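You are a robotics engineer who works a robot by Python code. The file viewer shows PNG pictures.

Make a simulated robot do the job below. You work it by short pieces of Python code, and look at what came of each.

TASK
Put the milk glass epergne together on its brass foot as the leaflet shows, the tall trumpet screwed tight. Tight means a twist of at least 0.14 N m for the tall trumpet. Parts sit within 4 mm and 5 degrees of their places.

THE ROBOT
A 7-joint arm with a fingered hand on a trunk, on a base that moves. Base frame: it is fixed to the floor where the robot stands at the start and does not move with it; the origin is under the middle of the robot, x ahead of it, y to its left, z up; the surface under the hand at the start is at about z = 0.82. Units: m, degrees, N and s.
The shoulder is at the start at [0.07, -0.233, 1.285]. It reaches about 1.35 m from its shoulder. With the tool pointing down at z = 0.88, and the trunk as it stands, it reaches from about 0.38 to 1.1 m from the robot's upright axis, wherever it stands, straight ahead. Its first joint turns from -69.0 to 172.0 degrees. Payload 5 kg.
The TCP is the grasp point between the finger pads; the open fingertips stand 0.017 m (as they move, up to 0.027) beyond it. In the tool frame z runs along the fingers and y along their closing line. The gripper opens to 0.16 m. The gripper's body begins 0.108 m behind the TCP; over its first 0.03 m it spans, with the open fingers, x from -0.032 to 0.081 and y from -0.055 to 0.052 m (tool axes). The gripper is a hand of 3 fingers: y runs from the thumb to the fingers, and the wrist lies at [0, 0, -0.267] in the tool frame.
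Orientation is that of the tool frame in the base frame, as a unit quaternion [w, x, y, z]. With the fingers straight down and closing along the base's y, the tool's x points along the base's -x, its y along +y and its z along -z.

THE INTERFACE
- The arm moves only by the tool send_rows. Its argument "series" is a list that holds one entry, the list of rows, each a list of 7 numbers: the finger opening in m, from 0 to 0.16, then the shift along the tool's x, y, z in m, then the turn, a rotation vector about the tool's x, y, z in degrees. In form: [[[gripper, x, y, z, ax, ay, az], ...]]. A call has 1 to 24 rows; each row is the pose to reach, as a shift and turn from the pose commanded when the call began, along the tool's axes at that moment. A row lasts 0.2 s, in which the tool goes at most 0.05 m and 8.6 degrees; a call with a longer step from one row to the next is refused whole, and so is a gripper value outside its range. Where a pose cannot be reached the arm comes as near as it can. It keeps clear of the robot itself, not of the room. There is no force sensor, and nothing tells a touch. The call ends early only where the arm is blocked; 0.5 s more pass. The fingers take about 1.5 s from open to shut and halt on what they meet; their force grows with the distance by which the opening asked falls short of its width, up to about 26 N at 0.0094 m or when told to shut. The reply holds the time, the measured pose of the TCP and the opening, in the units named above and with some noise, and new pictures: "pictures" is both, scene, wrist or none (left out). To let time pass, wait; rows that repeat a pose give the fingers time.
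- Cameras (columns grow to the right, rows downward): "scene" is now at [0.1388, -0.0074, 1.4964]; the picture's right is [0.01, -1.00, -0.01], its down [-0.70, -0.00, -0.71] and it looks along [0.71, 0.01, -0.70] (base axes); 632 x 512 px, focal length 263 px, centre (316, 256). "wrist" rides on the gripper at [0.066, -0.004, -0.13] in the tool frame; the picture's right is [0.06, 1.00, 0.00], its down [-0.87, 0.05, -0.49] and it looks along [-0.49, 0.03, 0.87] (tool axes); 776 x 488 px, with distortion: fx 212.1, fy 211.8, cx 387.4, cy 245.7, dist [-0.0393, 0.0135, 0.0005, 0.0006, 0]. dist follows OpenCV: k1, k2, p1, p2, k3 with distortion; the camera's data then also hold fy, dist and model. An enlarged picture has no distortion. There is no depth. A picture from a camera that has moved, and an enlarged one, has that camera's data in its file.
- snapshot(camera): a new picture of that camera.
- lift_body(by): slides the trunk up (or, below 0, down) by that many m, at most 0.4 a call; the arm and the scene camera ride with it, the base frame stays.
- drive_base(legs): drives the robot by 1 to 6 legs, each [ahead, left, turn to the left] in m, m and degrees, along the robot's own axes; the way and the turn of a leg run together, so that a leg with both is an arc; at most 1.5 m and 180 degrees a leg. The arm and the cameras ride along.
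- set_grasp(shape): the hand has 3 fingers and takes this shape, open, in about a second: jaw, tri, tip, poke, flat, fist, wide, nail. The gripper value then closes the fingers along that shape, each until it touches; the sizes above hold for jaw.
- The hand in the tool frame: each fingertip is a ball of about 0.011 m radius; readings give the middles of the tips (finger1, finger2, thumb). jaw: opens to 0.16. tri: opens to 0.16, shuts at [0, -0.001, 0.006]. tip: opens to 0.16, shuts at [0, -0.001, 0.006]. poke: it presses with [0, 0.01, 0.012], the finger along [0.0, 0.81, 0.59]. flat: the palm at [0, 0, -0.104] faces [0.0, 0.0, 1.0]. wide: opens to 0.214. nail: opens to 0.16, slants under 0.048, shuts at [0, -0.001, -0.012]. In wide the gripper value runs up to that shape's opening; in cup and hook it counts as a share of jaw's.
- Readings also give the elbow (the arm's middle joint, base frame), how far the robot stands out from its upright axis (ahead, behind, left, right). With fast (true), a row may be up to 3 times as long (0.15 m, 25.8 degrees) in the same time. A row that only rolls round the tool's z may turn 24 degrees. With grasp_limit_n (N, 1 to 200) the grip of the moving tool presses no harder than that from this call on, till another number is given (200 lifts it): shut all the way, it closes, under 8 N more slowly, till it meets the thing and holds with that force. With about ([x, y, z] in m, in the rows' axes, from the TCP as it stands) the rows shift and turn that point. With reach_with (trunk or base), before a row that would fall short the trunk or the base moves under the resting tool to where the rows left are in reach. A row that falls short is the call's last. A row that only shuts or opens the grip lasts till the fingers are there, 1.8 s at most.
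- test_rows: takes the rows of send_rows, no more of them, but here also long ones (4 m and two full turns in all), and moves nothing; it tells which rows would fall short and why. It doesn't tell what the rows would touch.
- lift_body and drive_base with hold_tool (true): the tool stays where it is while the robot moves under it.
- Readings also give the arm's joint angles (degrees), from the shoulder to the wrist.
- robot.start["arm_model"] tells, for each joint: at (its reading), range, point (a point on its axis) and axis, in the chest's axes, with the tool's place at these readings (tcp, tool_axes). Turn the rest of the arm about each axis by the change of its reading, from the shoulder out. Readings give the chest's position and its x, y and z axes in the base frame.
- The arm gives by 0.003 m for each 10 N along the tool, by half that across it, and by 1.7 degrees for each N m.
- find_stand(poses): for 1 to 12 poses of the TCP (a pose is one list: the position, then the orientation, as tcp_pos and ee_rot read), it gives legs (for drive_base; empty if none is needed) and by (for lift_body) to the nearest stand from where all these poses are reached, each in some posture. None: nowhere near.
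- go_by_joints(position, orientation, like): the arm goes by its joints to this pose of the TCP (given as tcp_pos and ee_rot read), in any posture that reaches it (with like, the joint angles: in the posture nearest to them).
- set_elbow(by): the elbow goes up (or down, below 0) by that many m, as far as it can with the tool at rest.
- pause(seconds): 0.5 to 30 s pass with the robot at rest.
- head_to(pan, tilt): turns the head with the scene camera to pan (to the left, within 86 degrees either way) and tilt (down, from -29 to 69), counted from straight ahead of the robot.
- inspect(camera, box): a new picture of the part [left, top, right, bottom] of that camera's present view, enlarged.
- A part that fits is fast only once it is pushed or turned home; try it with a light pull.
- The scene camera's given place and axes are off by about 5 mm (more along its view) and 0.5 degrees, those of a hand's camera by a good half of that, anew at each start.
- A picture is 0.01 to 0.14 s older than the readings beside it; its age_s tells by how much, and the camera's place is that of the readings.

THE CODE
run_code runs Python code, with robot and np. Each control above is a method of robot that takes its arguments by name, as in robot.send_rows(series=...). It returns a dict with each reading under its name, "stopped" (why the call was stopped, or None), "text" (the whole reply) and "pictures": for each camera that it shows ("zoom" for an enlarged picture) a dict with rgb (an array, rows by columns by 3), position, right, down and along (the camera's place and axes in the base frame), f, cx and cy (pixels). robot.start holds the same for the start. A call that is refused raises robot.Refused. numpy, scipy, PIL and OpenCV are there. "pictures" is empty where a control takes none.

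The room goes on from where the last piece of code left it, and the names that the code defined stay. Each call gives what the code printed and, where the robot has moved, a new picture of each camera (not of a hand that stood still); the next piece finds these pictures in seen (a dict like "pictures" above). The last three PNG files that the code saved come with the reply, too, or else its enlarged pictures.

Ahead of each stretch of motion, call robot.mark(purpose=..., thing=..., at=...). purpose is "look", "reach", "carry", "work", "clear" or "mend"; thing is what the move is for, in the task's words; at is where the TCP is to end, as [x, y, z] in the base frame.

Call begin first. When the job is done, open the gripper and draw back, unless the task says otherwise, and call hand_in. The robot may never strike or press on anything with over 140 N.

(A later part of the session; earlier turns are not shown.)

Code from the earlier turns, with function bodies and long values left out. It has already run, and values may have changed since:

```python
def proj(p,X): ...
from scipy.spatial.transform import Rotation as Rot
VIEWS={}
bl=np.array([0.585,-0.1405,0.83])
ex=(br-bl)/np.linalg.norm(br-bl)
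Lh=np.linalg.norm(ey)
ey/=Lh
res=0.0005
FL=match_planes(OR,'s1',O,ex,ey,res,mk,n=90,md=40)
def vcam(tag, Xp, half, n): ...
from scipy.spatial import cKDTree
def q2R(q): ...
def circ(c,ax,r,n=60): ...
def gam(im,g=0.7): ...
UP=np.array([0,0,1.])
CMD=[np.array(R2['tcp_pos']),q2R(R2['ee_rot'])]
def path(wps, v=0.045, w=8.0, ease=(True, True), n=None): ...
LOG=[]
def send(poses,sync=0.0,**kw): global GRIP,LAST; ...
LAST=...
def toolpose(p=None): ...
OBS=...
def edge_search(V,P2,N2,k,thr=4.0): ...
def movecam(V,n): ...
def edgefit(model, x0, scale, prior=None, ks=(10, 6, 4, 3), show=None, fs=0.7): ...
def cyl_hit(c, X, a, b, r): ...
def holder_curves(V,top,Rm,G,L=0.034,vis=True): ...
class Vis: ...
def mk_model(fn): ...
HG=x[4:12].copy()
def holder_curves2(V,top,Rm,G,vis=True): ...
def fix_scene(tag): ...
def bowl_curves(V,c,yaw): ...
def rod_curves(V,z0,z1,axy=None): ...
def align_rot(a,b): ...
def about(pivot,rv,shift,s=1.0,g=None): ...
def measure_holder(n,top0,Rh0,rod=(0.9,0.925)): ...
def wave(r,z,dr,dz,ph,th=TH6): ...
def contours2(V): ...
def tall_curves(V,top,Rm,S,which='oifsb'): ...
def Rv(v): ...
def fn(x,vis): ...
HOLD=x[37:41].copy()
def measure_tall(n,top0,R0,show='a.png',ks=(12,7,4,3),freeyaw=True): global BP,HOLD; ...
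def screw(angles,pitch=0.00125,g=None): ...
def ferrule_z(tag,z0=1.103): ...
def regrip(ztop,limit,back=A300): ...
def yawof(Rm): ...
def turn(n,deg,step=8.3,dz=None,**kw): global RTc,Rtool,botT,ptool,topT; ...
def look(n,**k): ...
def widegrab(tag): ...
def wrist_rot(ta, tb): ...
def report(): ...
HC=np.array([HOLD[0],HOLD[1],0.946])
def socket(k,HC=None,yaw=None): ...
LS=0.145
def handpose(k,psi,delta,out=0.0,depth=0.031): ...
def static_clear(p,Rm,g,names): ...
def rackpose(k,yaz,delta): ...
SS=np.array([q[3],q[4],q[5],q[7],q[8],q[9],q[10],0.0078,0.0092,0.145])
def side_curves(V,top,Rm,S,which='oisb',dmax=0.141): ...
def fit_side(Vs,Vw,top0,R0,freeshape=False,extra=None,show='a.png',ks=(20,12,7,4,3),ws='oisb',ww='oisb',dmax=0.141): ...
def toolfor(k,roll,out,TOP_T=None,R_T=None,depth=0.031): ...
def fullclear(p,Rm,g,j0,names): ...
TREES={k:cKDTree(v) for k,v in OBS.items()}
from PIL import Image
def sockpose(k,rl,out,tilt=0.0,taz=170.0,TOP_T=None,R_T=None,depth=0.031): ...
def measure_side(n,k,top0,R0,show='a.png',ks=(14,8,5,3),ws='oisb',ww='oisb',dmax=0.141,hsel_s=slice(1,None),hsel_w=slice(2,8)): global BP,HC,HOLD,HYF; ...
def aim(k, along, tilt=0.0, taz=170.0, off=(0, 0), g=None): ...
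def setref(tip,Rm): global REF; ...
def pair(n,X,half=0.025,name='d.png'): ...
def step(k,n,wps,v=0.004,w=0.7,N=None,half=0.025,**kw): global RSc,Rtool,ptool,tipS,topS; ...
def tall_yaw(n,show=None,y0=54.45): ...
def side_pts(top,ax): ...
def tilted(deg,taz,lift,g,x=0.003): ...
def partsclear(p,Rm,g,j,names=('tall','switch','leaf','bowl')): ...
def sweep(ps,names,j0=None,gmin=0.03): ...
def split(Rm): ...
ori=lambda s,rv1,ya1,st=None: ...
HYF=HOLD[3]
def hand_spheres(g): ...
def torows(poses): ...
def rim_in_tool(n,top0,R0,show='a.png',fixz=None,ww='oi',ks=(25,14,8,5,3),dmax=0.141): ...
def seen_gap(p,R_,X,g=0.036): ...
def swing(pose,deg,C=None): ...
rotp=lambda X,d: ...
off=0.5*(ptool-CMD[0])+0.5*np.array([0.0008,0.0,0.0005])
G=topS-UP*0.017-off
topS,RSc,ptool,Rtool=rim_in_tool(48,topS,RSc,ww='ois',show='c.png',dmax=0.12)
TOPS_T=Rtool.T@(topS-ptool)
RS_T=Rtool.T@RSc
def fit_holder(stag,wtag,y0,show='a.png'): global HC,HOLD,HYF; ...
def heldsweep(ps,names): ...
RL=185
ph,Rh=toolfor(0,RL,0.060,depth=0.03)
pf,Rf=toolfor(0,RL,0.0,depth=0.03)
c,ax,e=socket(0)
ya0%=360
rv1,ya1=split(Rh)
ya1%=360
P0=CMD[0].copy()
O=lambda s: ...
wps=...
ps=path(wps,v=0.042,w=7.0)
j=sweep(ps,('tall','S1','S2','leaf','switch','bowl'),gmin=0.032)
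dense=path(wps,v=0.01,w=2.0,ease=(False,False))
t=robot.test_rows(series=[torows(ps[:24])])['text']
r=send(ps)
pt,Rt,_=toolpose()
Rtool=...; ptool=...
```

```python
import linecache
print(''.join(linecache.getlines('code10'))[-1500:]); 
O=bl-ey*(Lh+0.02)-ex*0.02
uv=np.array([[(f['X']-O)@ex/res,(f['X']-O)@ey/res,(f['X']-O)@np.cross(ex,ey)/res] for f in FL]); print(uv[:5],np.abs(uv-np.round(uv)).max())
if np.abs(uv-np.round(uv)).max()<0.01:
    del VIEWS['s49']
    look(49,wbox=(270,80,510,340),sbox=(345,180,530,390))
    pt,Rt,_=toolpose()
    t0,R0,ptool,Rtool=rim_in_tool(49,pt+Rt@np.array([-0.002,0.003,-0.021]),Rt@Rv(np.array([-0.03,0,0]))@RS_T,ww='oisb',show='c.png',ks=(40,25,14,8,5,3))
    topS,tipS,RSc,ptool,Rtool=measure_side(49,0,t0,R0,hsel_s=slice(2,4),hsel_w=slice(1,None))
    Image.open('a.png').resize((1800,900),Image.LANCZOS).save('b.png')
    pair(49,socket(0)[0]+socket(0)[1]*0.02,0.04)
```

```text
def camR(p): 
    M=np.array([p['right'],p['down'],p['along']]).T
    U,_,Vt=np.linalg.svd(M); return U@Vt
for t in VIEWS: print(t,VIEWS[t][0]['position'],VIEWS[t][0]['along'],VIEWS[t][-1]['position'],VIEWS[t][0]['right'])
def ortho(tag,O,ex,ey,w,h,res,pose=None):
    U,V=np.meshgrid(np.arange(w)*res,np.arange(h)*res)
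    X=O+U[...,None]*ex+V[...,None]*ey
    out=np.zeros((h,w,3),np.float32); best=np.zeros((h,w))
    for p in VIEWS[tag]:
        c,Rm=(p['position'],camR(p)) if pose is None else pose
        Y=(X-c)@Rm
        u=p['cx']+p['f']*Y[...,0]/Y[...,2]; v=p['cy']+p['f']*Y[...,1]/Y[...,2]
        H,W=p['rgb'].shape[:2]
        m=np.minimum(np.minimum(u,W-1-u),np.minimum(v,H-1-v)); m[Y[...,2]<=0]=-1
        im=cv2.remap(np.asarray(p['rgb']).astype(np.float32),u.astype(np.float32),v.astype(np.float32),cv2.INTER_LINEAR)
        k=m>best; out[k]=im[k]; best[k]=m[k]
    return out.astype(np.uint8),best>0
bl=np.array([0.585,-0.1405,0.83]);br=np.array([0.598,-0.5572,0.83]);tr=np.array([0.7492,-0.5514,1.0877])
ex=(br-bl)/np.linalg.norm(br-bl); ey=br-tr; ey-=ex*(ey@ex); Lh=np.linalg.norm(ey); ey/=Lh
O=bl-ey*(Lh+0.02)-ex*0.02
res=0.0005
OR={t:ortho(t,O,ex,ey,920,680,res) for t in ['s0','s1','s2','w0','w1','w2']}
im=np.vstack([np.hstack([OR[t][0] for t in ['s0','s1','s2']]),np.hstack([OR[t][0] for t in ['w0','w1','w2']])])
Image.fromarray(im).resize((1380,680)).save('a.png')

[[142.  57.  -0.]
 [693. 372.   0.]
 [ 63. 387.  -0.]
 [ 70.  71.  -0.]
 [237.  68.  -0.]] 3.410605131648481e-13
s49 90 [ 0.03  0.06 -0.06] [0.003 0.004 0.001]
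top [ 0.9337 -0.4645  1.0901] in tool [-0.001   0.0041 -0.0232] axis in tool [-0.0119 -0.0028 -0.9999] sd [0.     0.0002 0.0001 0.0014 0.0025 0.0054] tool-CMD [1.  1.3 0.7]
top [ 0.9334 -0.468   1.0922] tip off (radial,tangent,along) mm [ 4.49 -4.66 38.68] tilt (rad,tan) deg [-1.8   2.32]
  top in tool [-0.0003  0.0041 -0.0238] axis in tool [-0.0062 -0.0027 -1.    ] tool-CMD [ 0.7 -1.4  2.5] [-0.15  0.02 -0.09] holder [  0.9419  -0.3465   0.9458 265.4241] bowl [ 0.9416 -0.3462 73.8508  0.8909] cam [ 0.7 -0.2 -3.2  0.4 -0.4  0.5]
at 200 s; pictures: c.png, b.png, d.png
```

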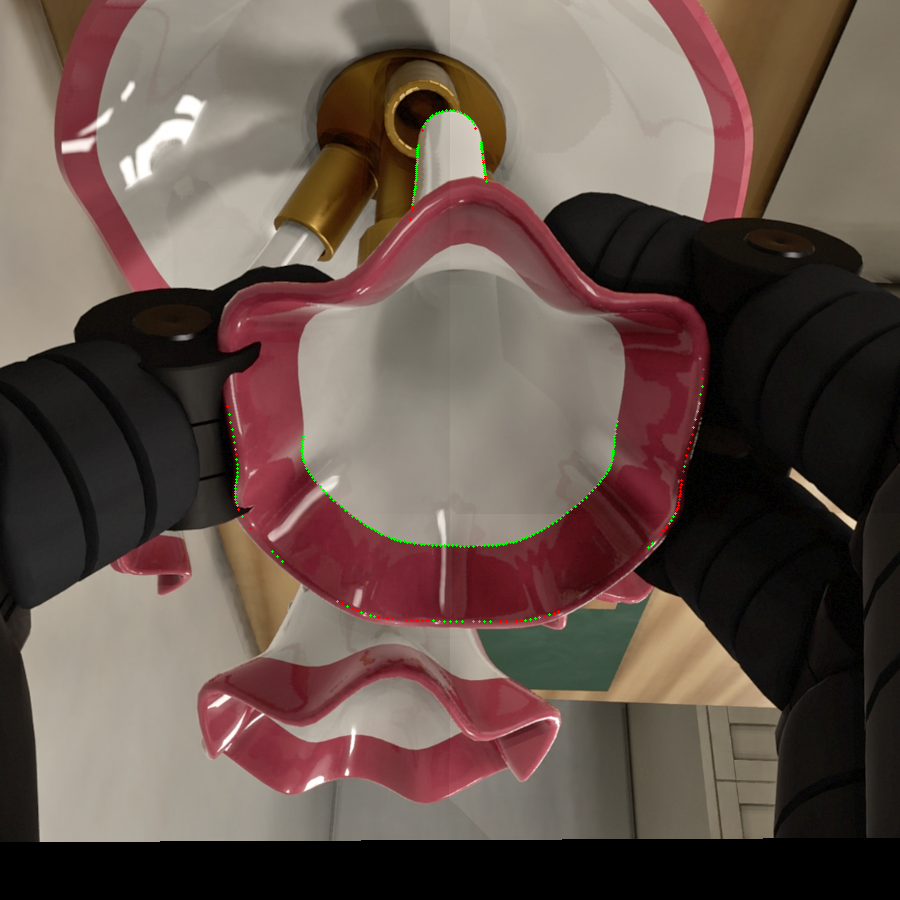

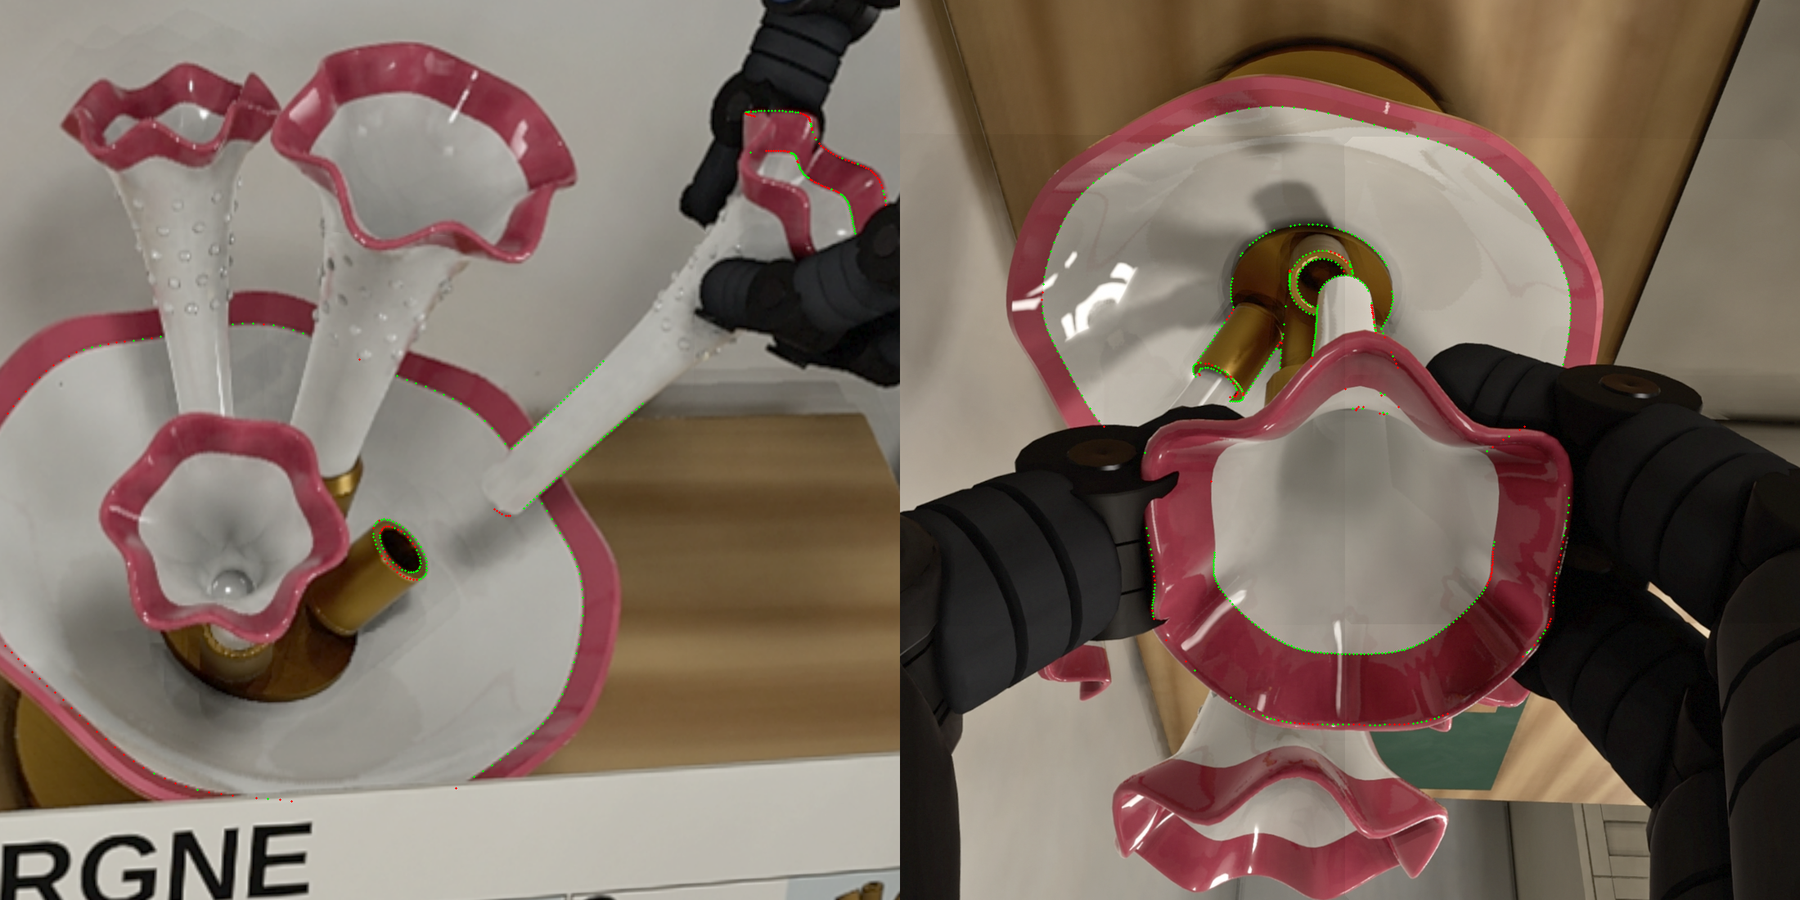

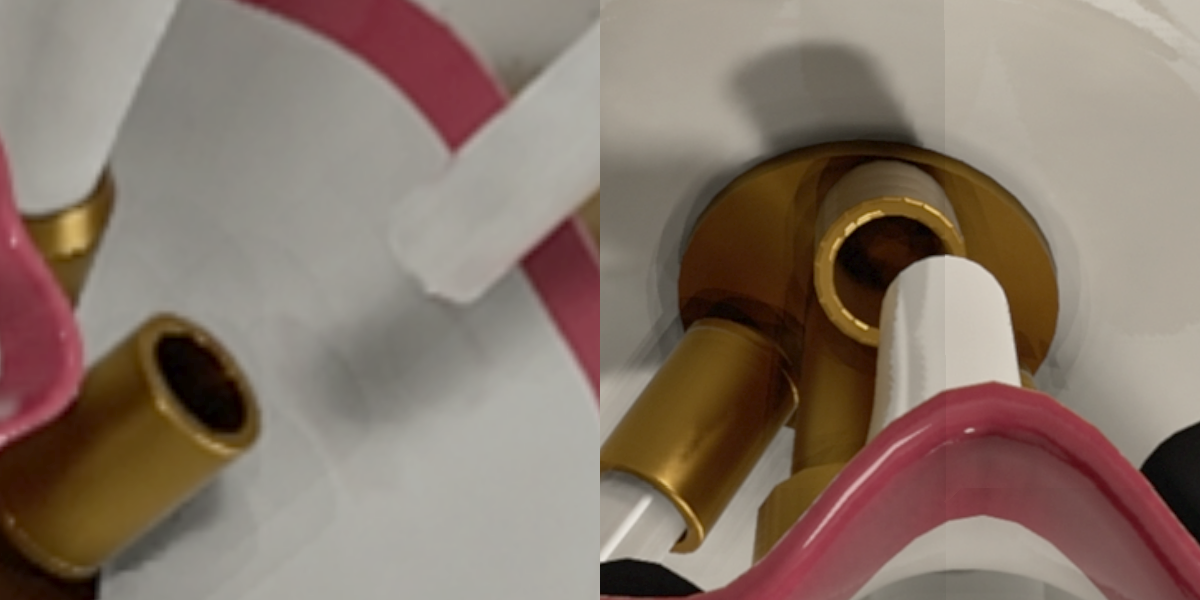

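```python
setref(tipS,RSc); TOPS_T=Rtool.T@(topS-ptool); RS_T=Rtool.T@RSc
sweep([aim(0,a) for a in (0.02,0.005,-0.01,-0.02,-0.031)],('tall','leaf','S1','S2','switch'),gmin=0.027)
KW=dict(hsel_s=slice(2,4),hsel_w=slice(1,None))
step(0,50,[aim(0,0.018),aim(0,0.005)],v=0.009,w=1.2,**KW); print(LAST['fingertips'],LAST['stands out'])
```

```text
5 rows; dj 4.6 err 0.0 end [  89.   56. -114.   81.  -50.   27.  -61.] {'tall': (42, 4), 'leaf': (127, 0), 'S1': (89, 4), 'S2': (84, 4), 'switch': (97, 2), 'w_hand': (107, 3), 'w_j6': (116, 4), 'w_j5': (133, 3)}
t 201.2 tcp [0.9396, -0.4384, 1.0403] dev mm [1.7 1.9 1.3] deg [-0.23 -0.06  0.05] w 0.0261 j [92.3, 57.4, -113.6, 82.6, -53.2, 27.2, -61.0] stopped None
s50 90 [ 0.05  0.05 -0.05] [0.007 0.001 0.   ]
top [ 0.9335 -0.4536  1.0613] tip off (radial,tangent,along) mm [1.56 0.06 4.36] tilt (rad,tan) deg [-0.2  -0.09]
  top in tool [-0.0006  0.0041 -0.0235] axis in tool [-0.007  -0.0017 -1.    ] tool-CMD [ 0.6 -3.   1.4] [-0.31 -0.01  0.08] holder [  0.942   -0.3469   0.9457 265.5747] bowl [ 0.9415 -0.3469 74.0323  0.8908] cam [-0.6 -1.1 -3.4  0.6 -0.3 -0.1]
[[0.0145, 0.0247, 0.0063], [-0.0151, 0.0233, 0.0042], [-0.0002, -0.021, 0.0037]] [0.895, 0.28, 0.28, 0.786]
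at 201 s; pictures: scene, wrist, d.png
```

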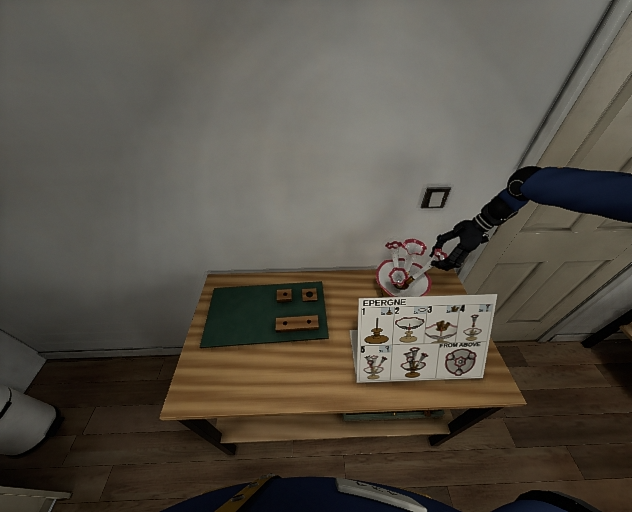

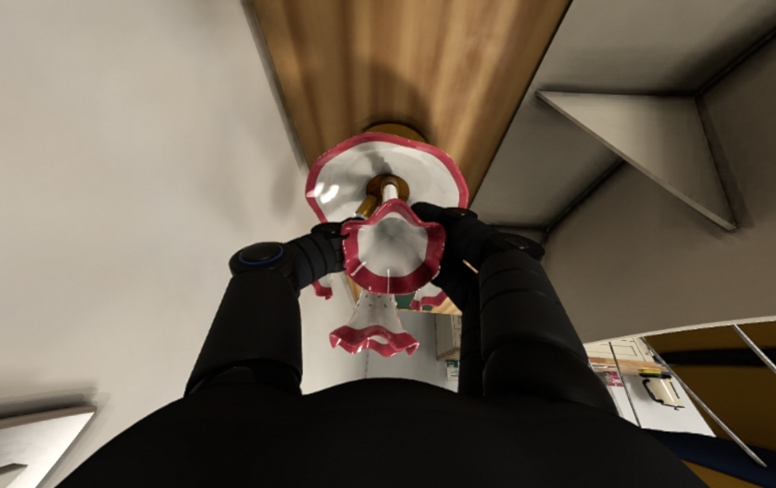

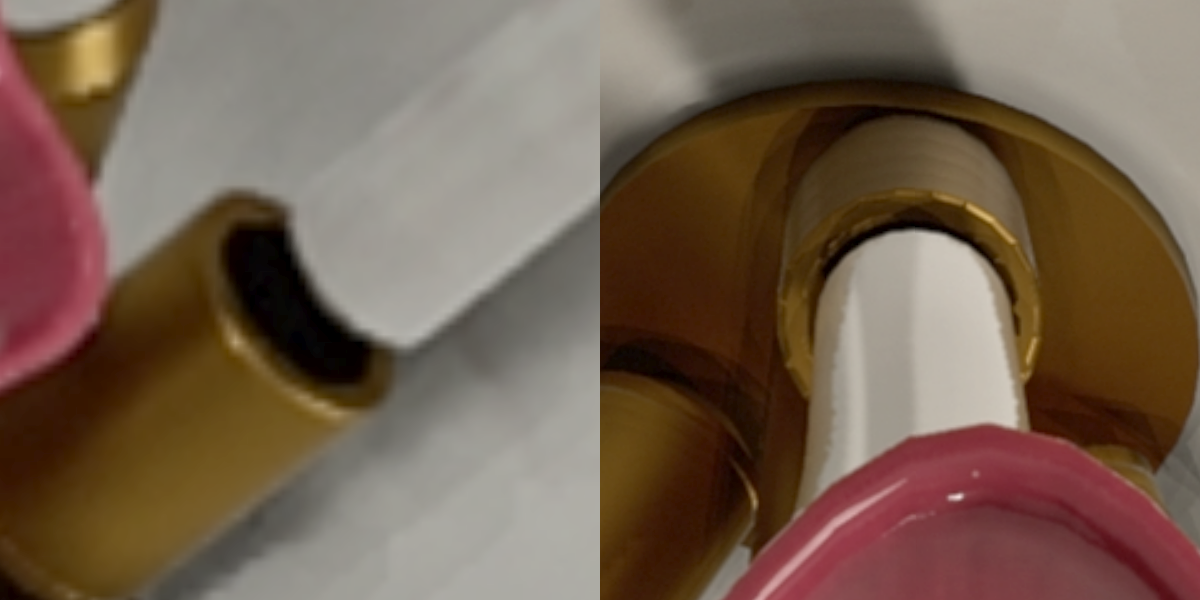

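```python
a,b=aim(0,0.003,off=(0.0002,0)),aim(0,-0.012,off=(0.0002,0))
ps=[a]+[(a[0]+(b[0]-a[0])*s,b[1],0.0) for s in (0.15,0.45,0.8,1.0)]
t=robot.test_rows(series=[torows(ps)])['text']; assert t.startswith('every'),t
p0,R0_=CMD[0].copy(),CMD[1].copy(); send(ps); Rr=CMD[1]@R0_.T
topS,tipS,RSc,ptool,Rtool=measure_side(51,0,CMD[0]+Rr@(topS-p0),Rr@RSc,ww='ois',ws='ois',dmax=0.128,**KW); pair(51,socket(0)[0]); setref(tipS,RSc); print(LAST['fingertips'])
```

```text
t 202.6 tcp [0.9419, -0.431, 1.0264] dev mm [3.2 0.9 1.4] deg [ 0.15 -0.01 -0.11] w 0.0261 j [90.9, 56.8, -113.2, 82.1, -52.1, 27.1, -60.7] stopped None
s51 90 [ 0.07  0.07 -0.04] [0.004 0.004 0.002]
top [ 0.9348 -0.4449  1.0482] tip off (radial,tangent,along) mm [  0.14   0.64 -11.19] tilt (rad,tan) deg [-0.24  0.06]
  top in tool [-0.0009  0.0041 -0.0235] axis in tool [-0.0167 -0.002  -0.9999] tool-CMD [ 1.1 -2.7  2.4] [ 0.    0.02 -0.04] holder [  0.942   -0.3467   0.9457 265.3535] bowl [ 0.9416 -0.3469 73.9027  0.891 ] cam [-0.4 -1.2 -2.7 -0.2 -0.2 -0.2]
[[0.0145, 0.0247, 0.0063], [-0.0151, 0.0233, 0.0042], [-0.0002, -0.021, 0.0037]]
at 203 s; pictures: scene, wrist, d.png
```

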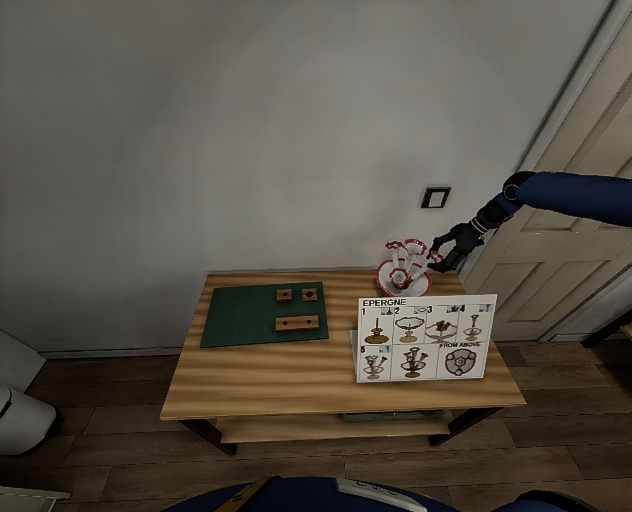

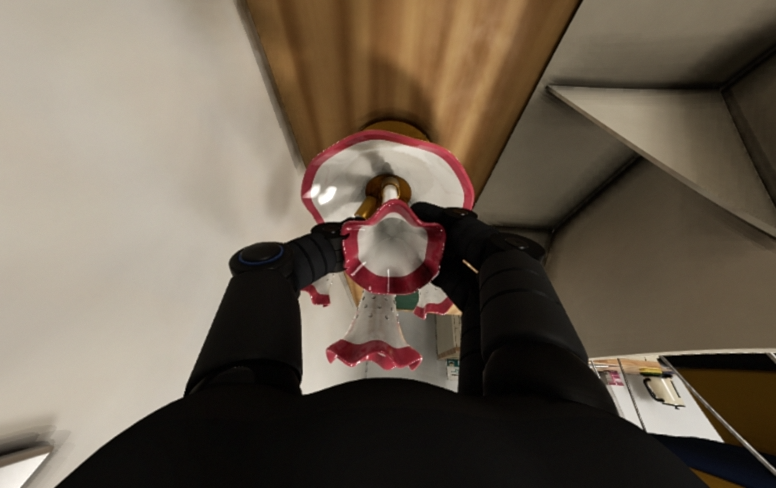

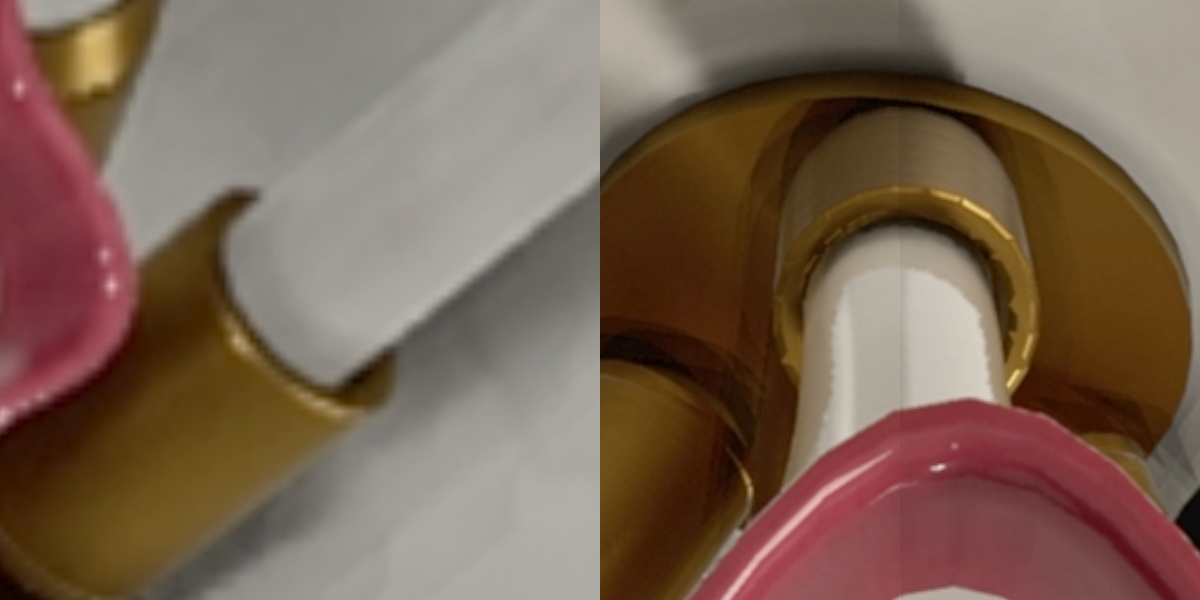

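```python
step(0,52,[aim(0,-0.0325,off=(0.0001,0.0002))],N=6,ww='ois',ws='ois',dmax=0.112,**KW); print(LAST['fingertips'],LAST['chest position'])
Image.open('a.png').resize((1800,900),Image.LANCZOS).save('b.png')
```

```text
t 204.3 tcp [0.9419, -0.4238, 1.0082] dev mm [ 3.  -1.4  2.3] deg [-0.08  0.07 -0.09] w 0.0259 j [89.1, 56.0, -112.9, 81.6, -50.7, 26.5, -60.5] stopped None
s52 90 [-0.    0.05 -0.1 ] [0.004 0.001 0.   ]
top [ 0.9348 -0.4376  1.0306] tip off (radial,tangent,along) mm [  0.63   0.28 -30.16] tilt (rad,tan) deg [ 0.25 -0.1 ]
  top in tool [-0.0008  0.004  -0.0247] axis in tool [-0.0081 -0.0006 -1.    ] tool-CMD [ 0.9 -4.2  2.8] [-0.23  0.1   0.02] holder [  0.9417  -0.3466   0.9457 265.6661] bowl [ 0.9413 -0.3468 73.8992  0.8912] cam [ 0.5 -1.8 -2.5  1.   0.9  0.2]
[[0.0143, 0.024, 0.0047], [-0.0151, 0.0233, 0.0042], [-0.0002, -0.021, 0.0037]] [0.1271, -0.0087, 1.527]
at 204 s; pictures: scene, wrist, d.png, b.png
```

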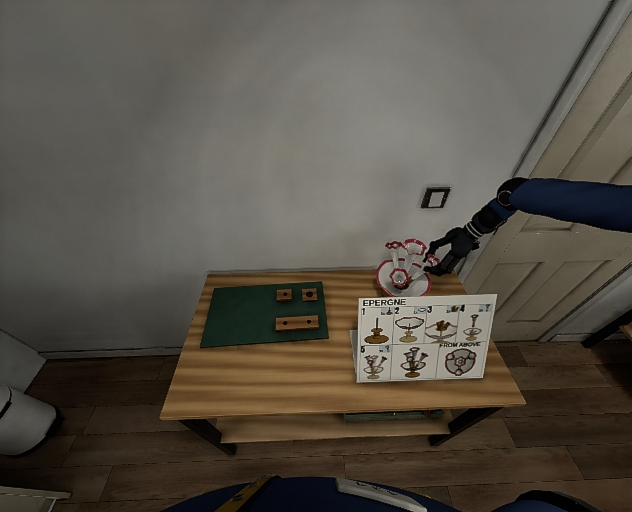

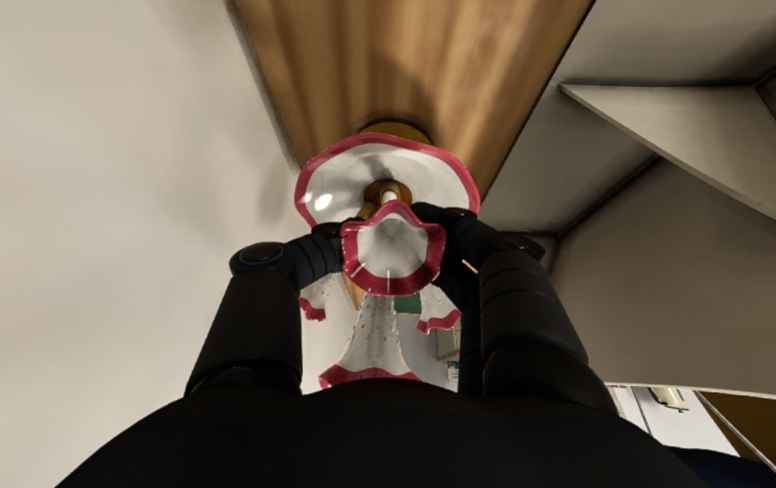

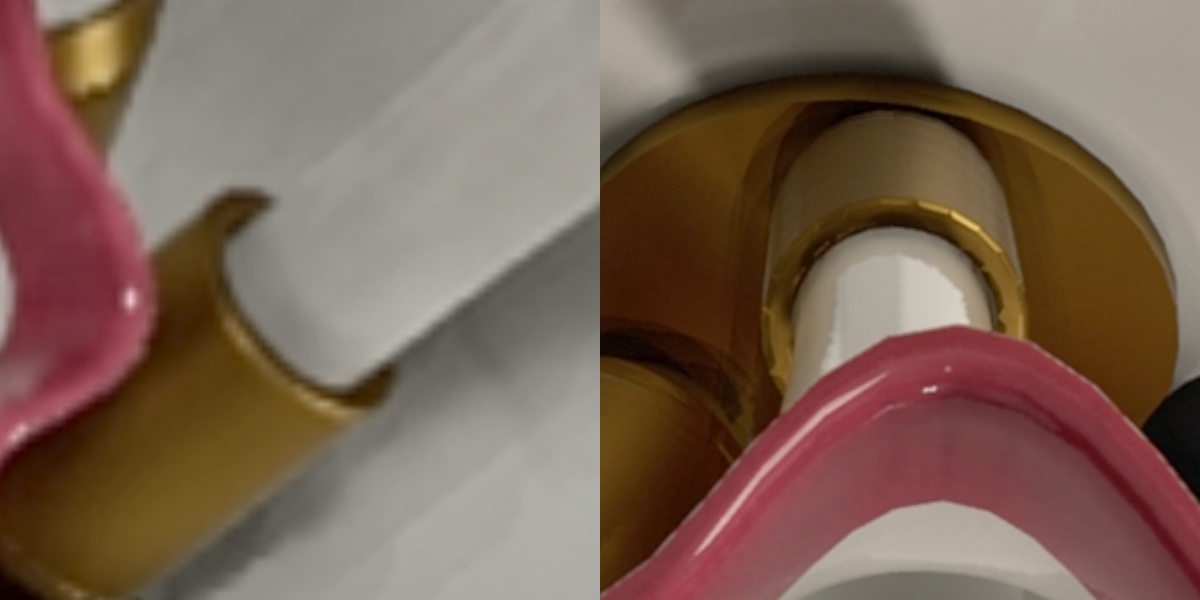

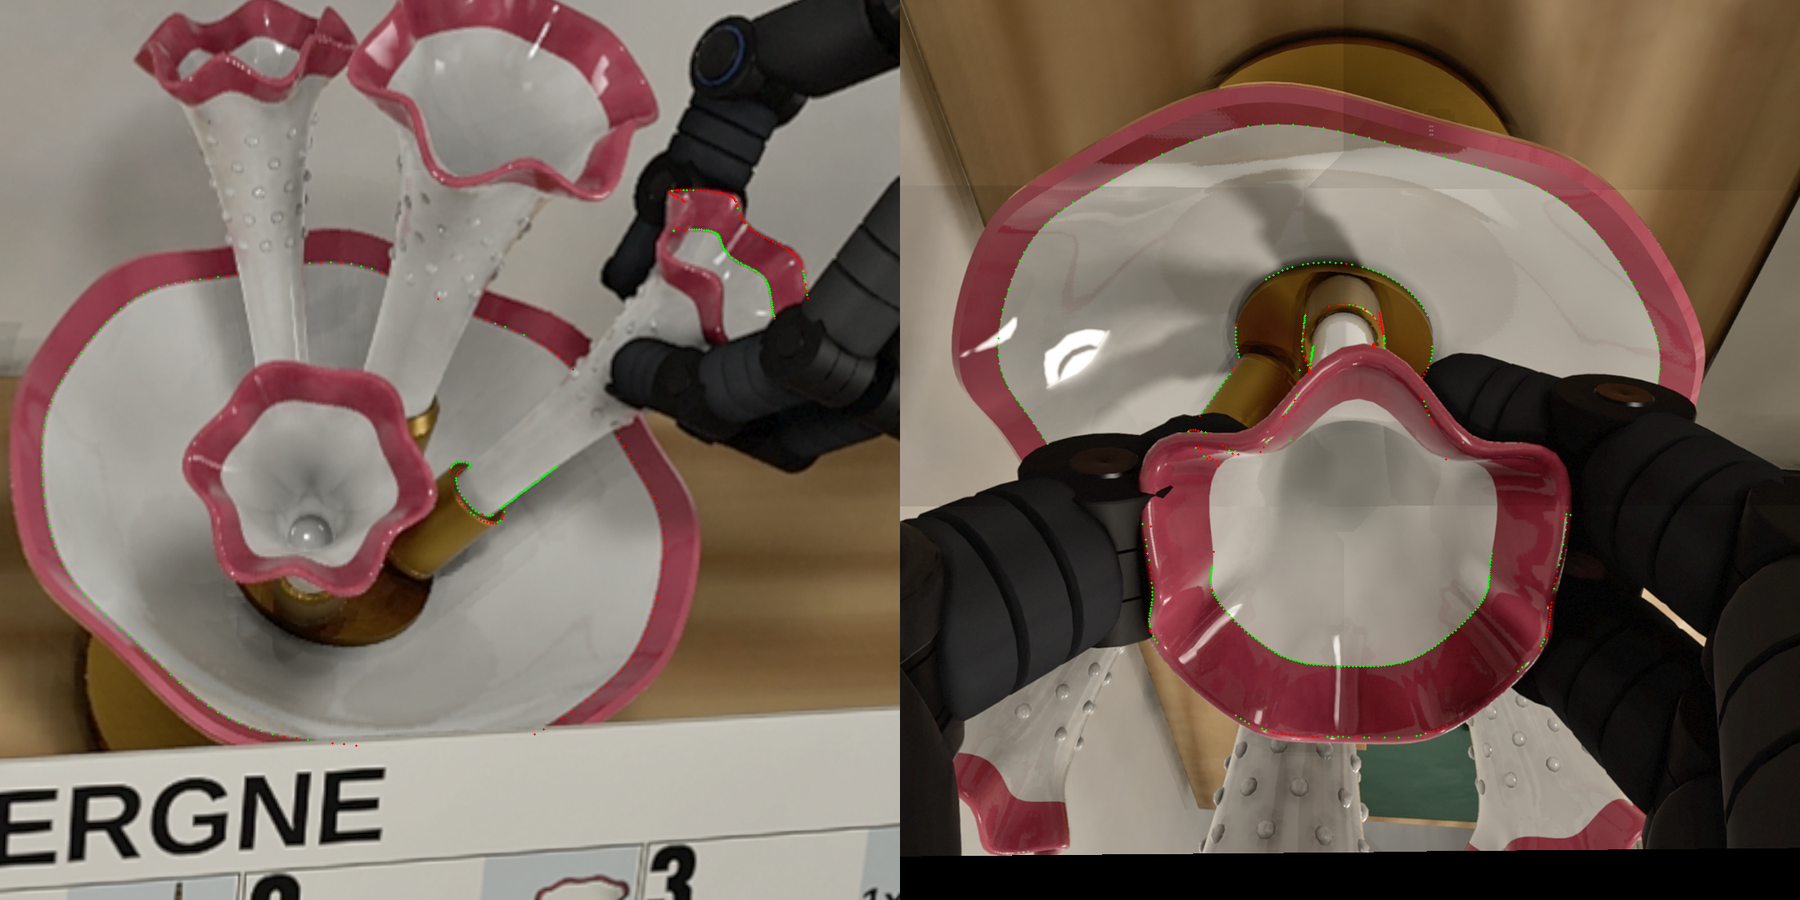

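```python
OBS['S0']=side_pts(topS,RSc[:,2]); TREES['S0']=cKDTree(OBS['S0'])
pe,Re=CMD[0].copy(),CMD[1].copy()
rt=[(pe+Re@np.array([0,y,-z]),Re,g) for y,z,g in ((0.0005,0.001,0.05),(0.002,0.002,0.072),(0.003,0.004,0.088),(0.003,0.015,0.088),(0.003,0.036,0.088),(0.003,0.062,0.088))]
pl=rt[-1][0]; end=pl+np.array([-0.035,-0.035,0.125])
rt+=[(pl+np.array(d),Re,0.088) for d in ([-0.003,-0.012,0.03],[-0.011,-0.022,0.062],[-0.022,-0.029,0.092],[-0.031,-0.033,0.115])]+[(end,Re,0.088)]
offs=ptool-CMD[0]
sweep([(p+offs,R_,g) for p,R_,g in rt[2:]],('tall','leaf','S0','S1','S2','switch'))
t=robot.test_rows(series=[torows(rt)])['text']; print(t); assert t.startswith('every')
robot.mark(purpose='clear',thing='side trumpet',at=[round(float(v),3) for v in end])
r=send(rt); print(r['stands out'],r['chest position'])
look(53,wbox=(270,80,510,340),sbox=(345,180,530,390))
Vs=vcam('s53',np.array([0.941,-0.347,0.99]),0.16,900); Vw=vcam('w53',np.array([0.941,-0.347,0.99]),0.16,900)
Image.fromarray(np.hstack([gam(Vs['rgb']),gam(Vw['rgb'])])).save('e.png'); print(tall_yaw(53))
```

```text
9 rows; dj 2.8 err 0.0 end [ 104.   65. -113.   87.  -66.   32.  -64.] {'tall': (59, 0), 'leaf': (111, 6), 'S0': (9, 0), 'S1': (86, 0), 'S2': (82, 0), 'switch': (88, 4), 'w_hand': (97, 0), 'w_j6': (119, 0), 'w_j5': (135, 0)}
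every row is in reach
fingertips at the last pose, as now bent (base frame): [[0.877, -0.496, 1.173], [0.877, -0.47, 1.188], [0.921, -0.483, 1.183]]
t 206.9 tcp [0.9002, -0.4836, 1.1872] dev mm [1.8 3.3 2. ] deg [-0.08  0.07 -0.09] w 0.0877 j [105.3, 64.8, -113.2, 89.0, -65.6, 30.8, -62.3] stopped None
[0.871, 0.28, 0.28, 0.823] [0.1265, -0.0086, 1.5242]
s53 90 [ 0.04  0.05 -0.08] [ 0.007  0.    -0.   ]
(array([ 0.9414, -0.3471, 53.4095]), array([0.    , 0.    , 0.2555]))
at 207 s; pictures: scene, wrist, e.png
```

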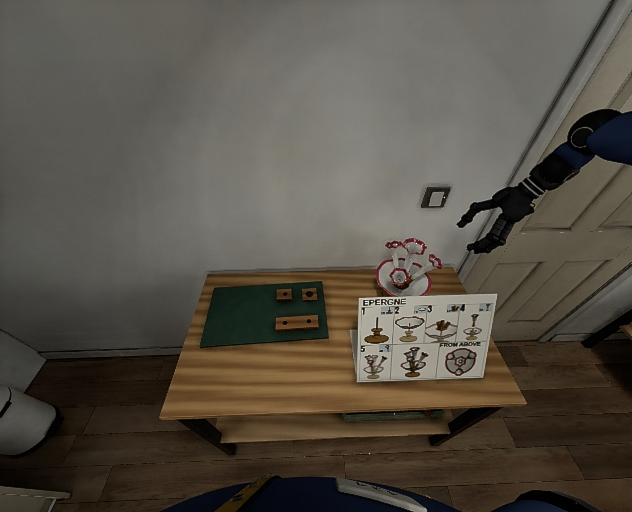

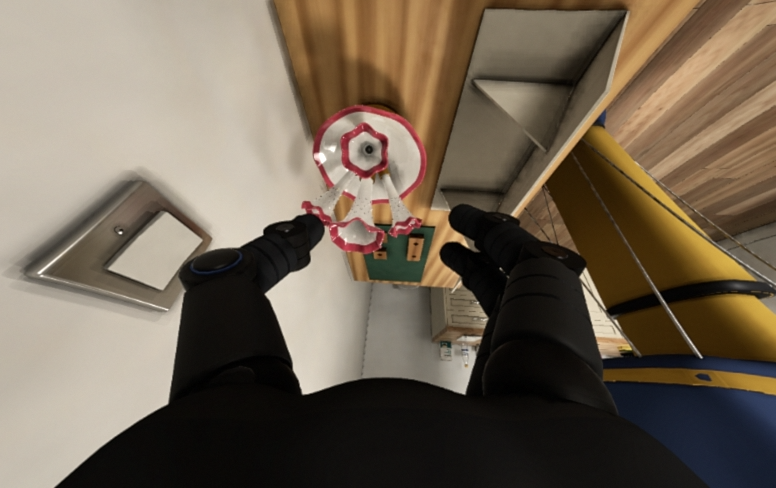

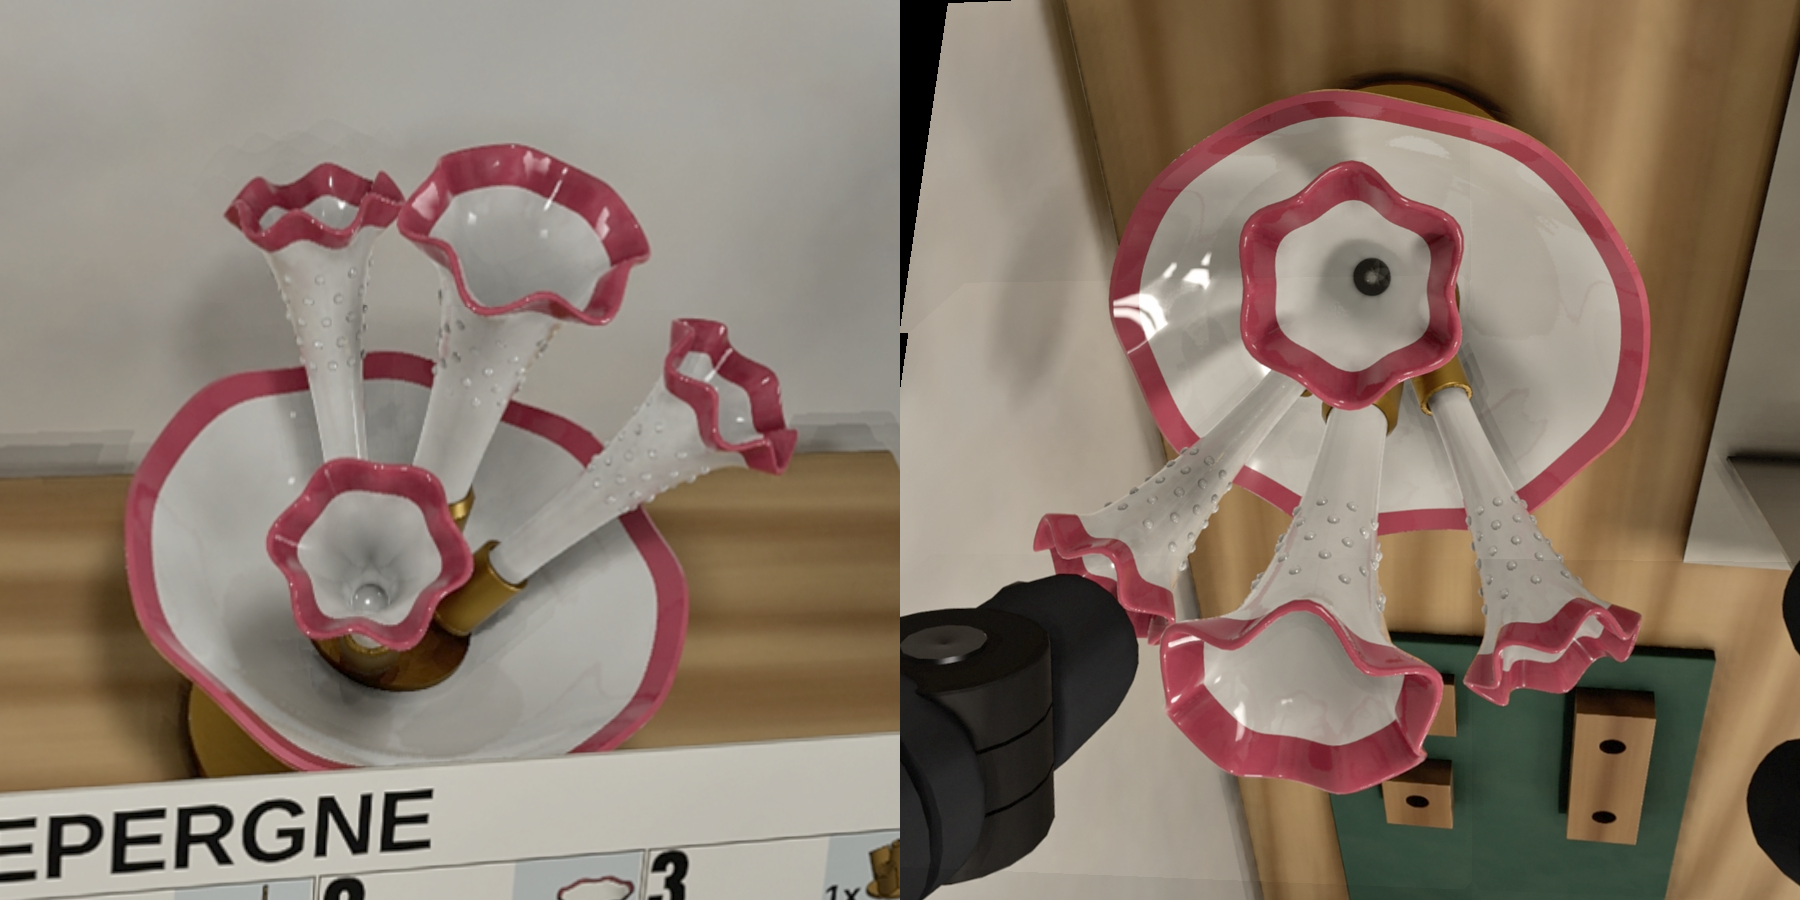

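```python
for c_,R_,r in LOG:
    if 110<r['t']<146:
        dr=np.degrees(Rot.from_matrix(q2R(r['ee_rot'])@R_.T).as_rotvec())
        print(r['t'],'yaz',round(split(R_)[1],1),'rot dev',dr.round(2),'pos dev',((np.array(r['tcp_pos'])-c_)*1000).round(1),'w',r['width'],'z',r['tcp_pos'][2])
print(sorted(VIEWS.keys())[-70:])
for k in range(3):
    c,ax,e=socket(k); tg=np.cross(UP,e); rd=np.cross(tg,ax); a=Rv(tg*np.radians(2.7))@ax; top0=c+a*0.115
    Vs=vcam('s53',top0-a*0.04,0.085,900); Vw=vcam('w53',top0-a*0.04,0.085,900)
    for V in (Vs,Vw): edge_search(V,np.zeros((2,2)),np.ones((2,2)),3); V['dark']=70
    best=None
    for ph_ in range(0,60,10):
        R0=np.c_[np.cross(tg,a),tg,a]@Rot.from_euler('z',ph_,degrees=True).as_matrix()
        x,sd,Rm=fit_side(Vs,Vw,top0,R0,show=None,ks=(20,12,7,4,3),ws='ois' if k!=2 else 'oi',ww='ois' if k else 'oi',dmax=0.11)
        sc_=0
        for V,C,m in side_curves(Vs,x[:3],Rm,SS,'oi')+side_curves(movecam(Vw,x[6:12]),x[:3],Rm,SS,'oi'):
            P2=proj(V,C); T2=np.gradient(P2,axis=0); T2/=np.linalg.norm(T2,axis=1)[:,None]; N2=np.c_[-T2[:,1],T2[:,0]]; Q,ok=edge_search(V,P2,N2,4); sc_+=(ok&(np.abs(((P2-Q)*N2).sum(1))<1.5)).sum()
        if best is None or sc_>best[0]: best=(sc_,x,Rm)
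    _,x,Rm=best; d=x[:3]-(c-ax*0.015); u=d/np.linalg.norm(d)
    print(k,best[0],'top',x[:3],'depth mm',round(1000*(LS-(np.linalg.norm(d)-0.015)),1),'lean (rad,tan)',np.degrees([u@rd,u@tg]).round(1),'fit axis',np.degrees([Rm[:,2]@rd,Rm[:,2]@tg]).round(1))
```

```text
110.6 yaz -22.4 rot dev [-0.1   0.16  0.23] pos dev [2.1 1.7 0.1] w 0.0578 z 1.0912
112.1 yaz -22.4 rot dev [0.05 0.13 0.48] pos dev [1.8 2.7 3.9] w 0.0996 z 1.094
117.2 yaz -82.4 rot dev [-0.09  0.11  0.31] pos dev [1.7 0.4 1.8] w 0.0609 z 1.0919
121.3 yaz -22.4 rot dev [-0.17  0.26  0.13] pos dev [1.1 0.  0.9] w 0.0593 z 1.091
123.6 yaz -22.4 rot dev [-0.17  0.26  0.23] pos dev [1.5 1.2 2.1] w 0.0966 z 1.0912
128.9 yaz -82.4 rot dev [-0.2   0.1   0.31] pos dev [2.5 1.8 2.2] w 0.0612 z 1.0913
134.0 yaz 101.6 rot dev [-0.51  0.19  0.22] pos dev [2.6 0.8 1. ] w 0.059 z 1.0889
135.7 yaz 56.6 rot dev [-0.21  0.    0.52] pos dev [2.6 0.5 1.3] w 0.0584 z 1.0887
136.9 yaz 44.6 rot dev [-0.14  0.23  0.01] pos dev [ 1.2 -0.1  1.5] w 0.0583 z 1.0884
138.1 yaz 44.6 rot dev [-0.19  0.12  0.01] pos dev [1.4 2.2 3.3] w 0.0901 z 1.0902
140.7 yaz 55.6 rot dev [-0.14  0.22  0.08] pos dev [ 1.6 -0.2  1.7] w 0.0614 z 1.092
142.3 yaz 47.6 rot dev [-0.25  0.27  1.27] pos dev [1.  1.  0.2] w 0.0584 z 1.0877
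144.6 yaz 47.6 rot dev [-0.27 -0.09  0.44] pos dev [2.2 0.9 2.2] w 0.0948 z 1.1347
['s42', 's43', 's44', 's45', 's46', 's47', 's48', 's49', 's5', 's50', 's51', 's52', 's53', 's6', 's7', 's8', 's9', 'w0', 'w1', 'w10', 'w11', 'w12', 'w13', 'w14', 'w15', 'w16', 'w17', 'w18', 'w19', 'w2', 'w20', 'w21', 'w22', 'w23', 'w24', 'w25', 'w26', 'w27', 'w28', 'w29', 'w3', 'w30', 'w31', 'w32', 'w33', 'w34', 'w35', 'w36', 'w37', 'w38', 'w4', 'w40', 'w41', 'w42', 'w43', 'w44', 'w45', 'w46', 'w47', 'w48', 'w49', 'w5', 'w50', 'w51', 'w52', 'w53', 'w6', 'w7', 'w8', 'w9']
0 433 top [ 0.9354 -0.4427  1.0288] depth mm 29.3 lean (rad,tan) [2.9 0.4] fit axis [3.8 1.4]
1 241 top [ 1.0277 -0.3044  1.029 ] depth mm 29.3 lean (rad,tan) [2.6 0.4] fit axis [ 3.1 -0.1]
2 437 top [ 0.8623 -0.2925  1.0276] depth mm 30.5 lean (rad,tan) [3.1 0. ] fit axis [ 3.2 -0.3]
at 207 s; pictures: none, as the robot has not moved
```

Request:
hand_in()

```text
Handed in.
```

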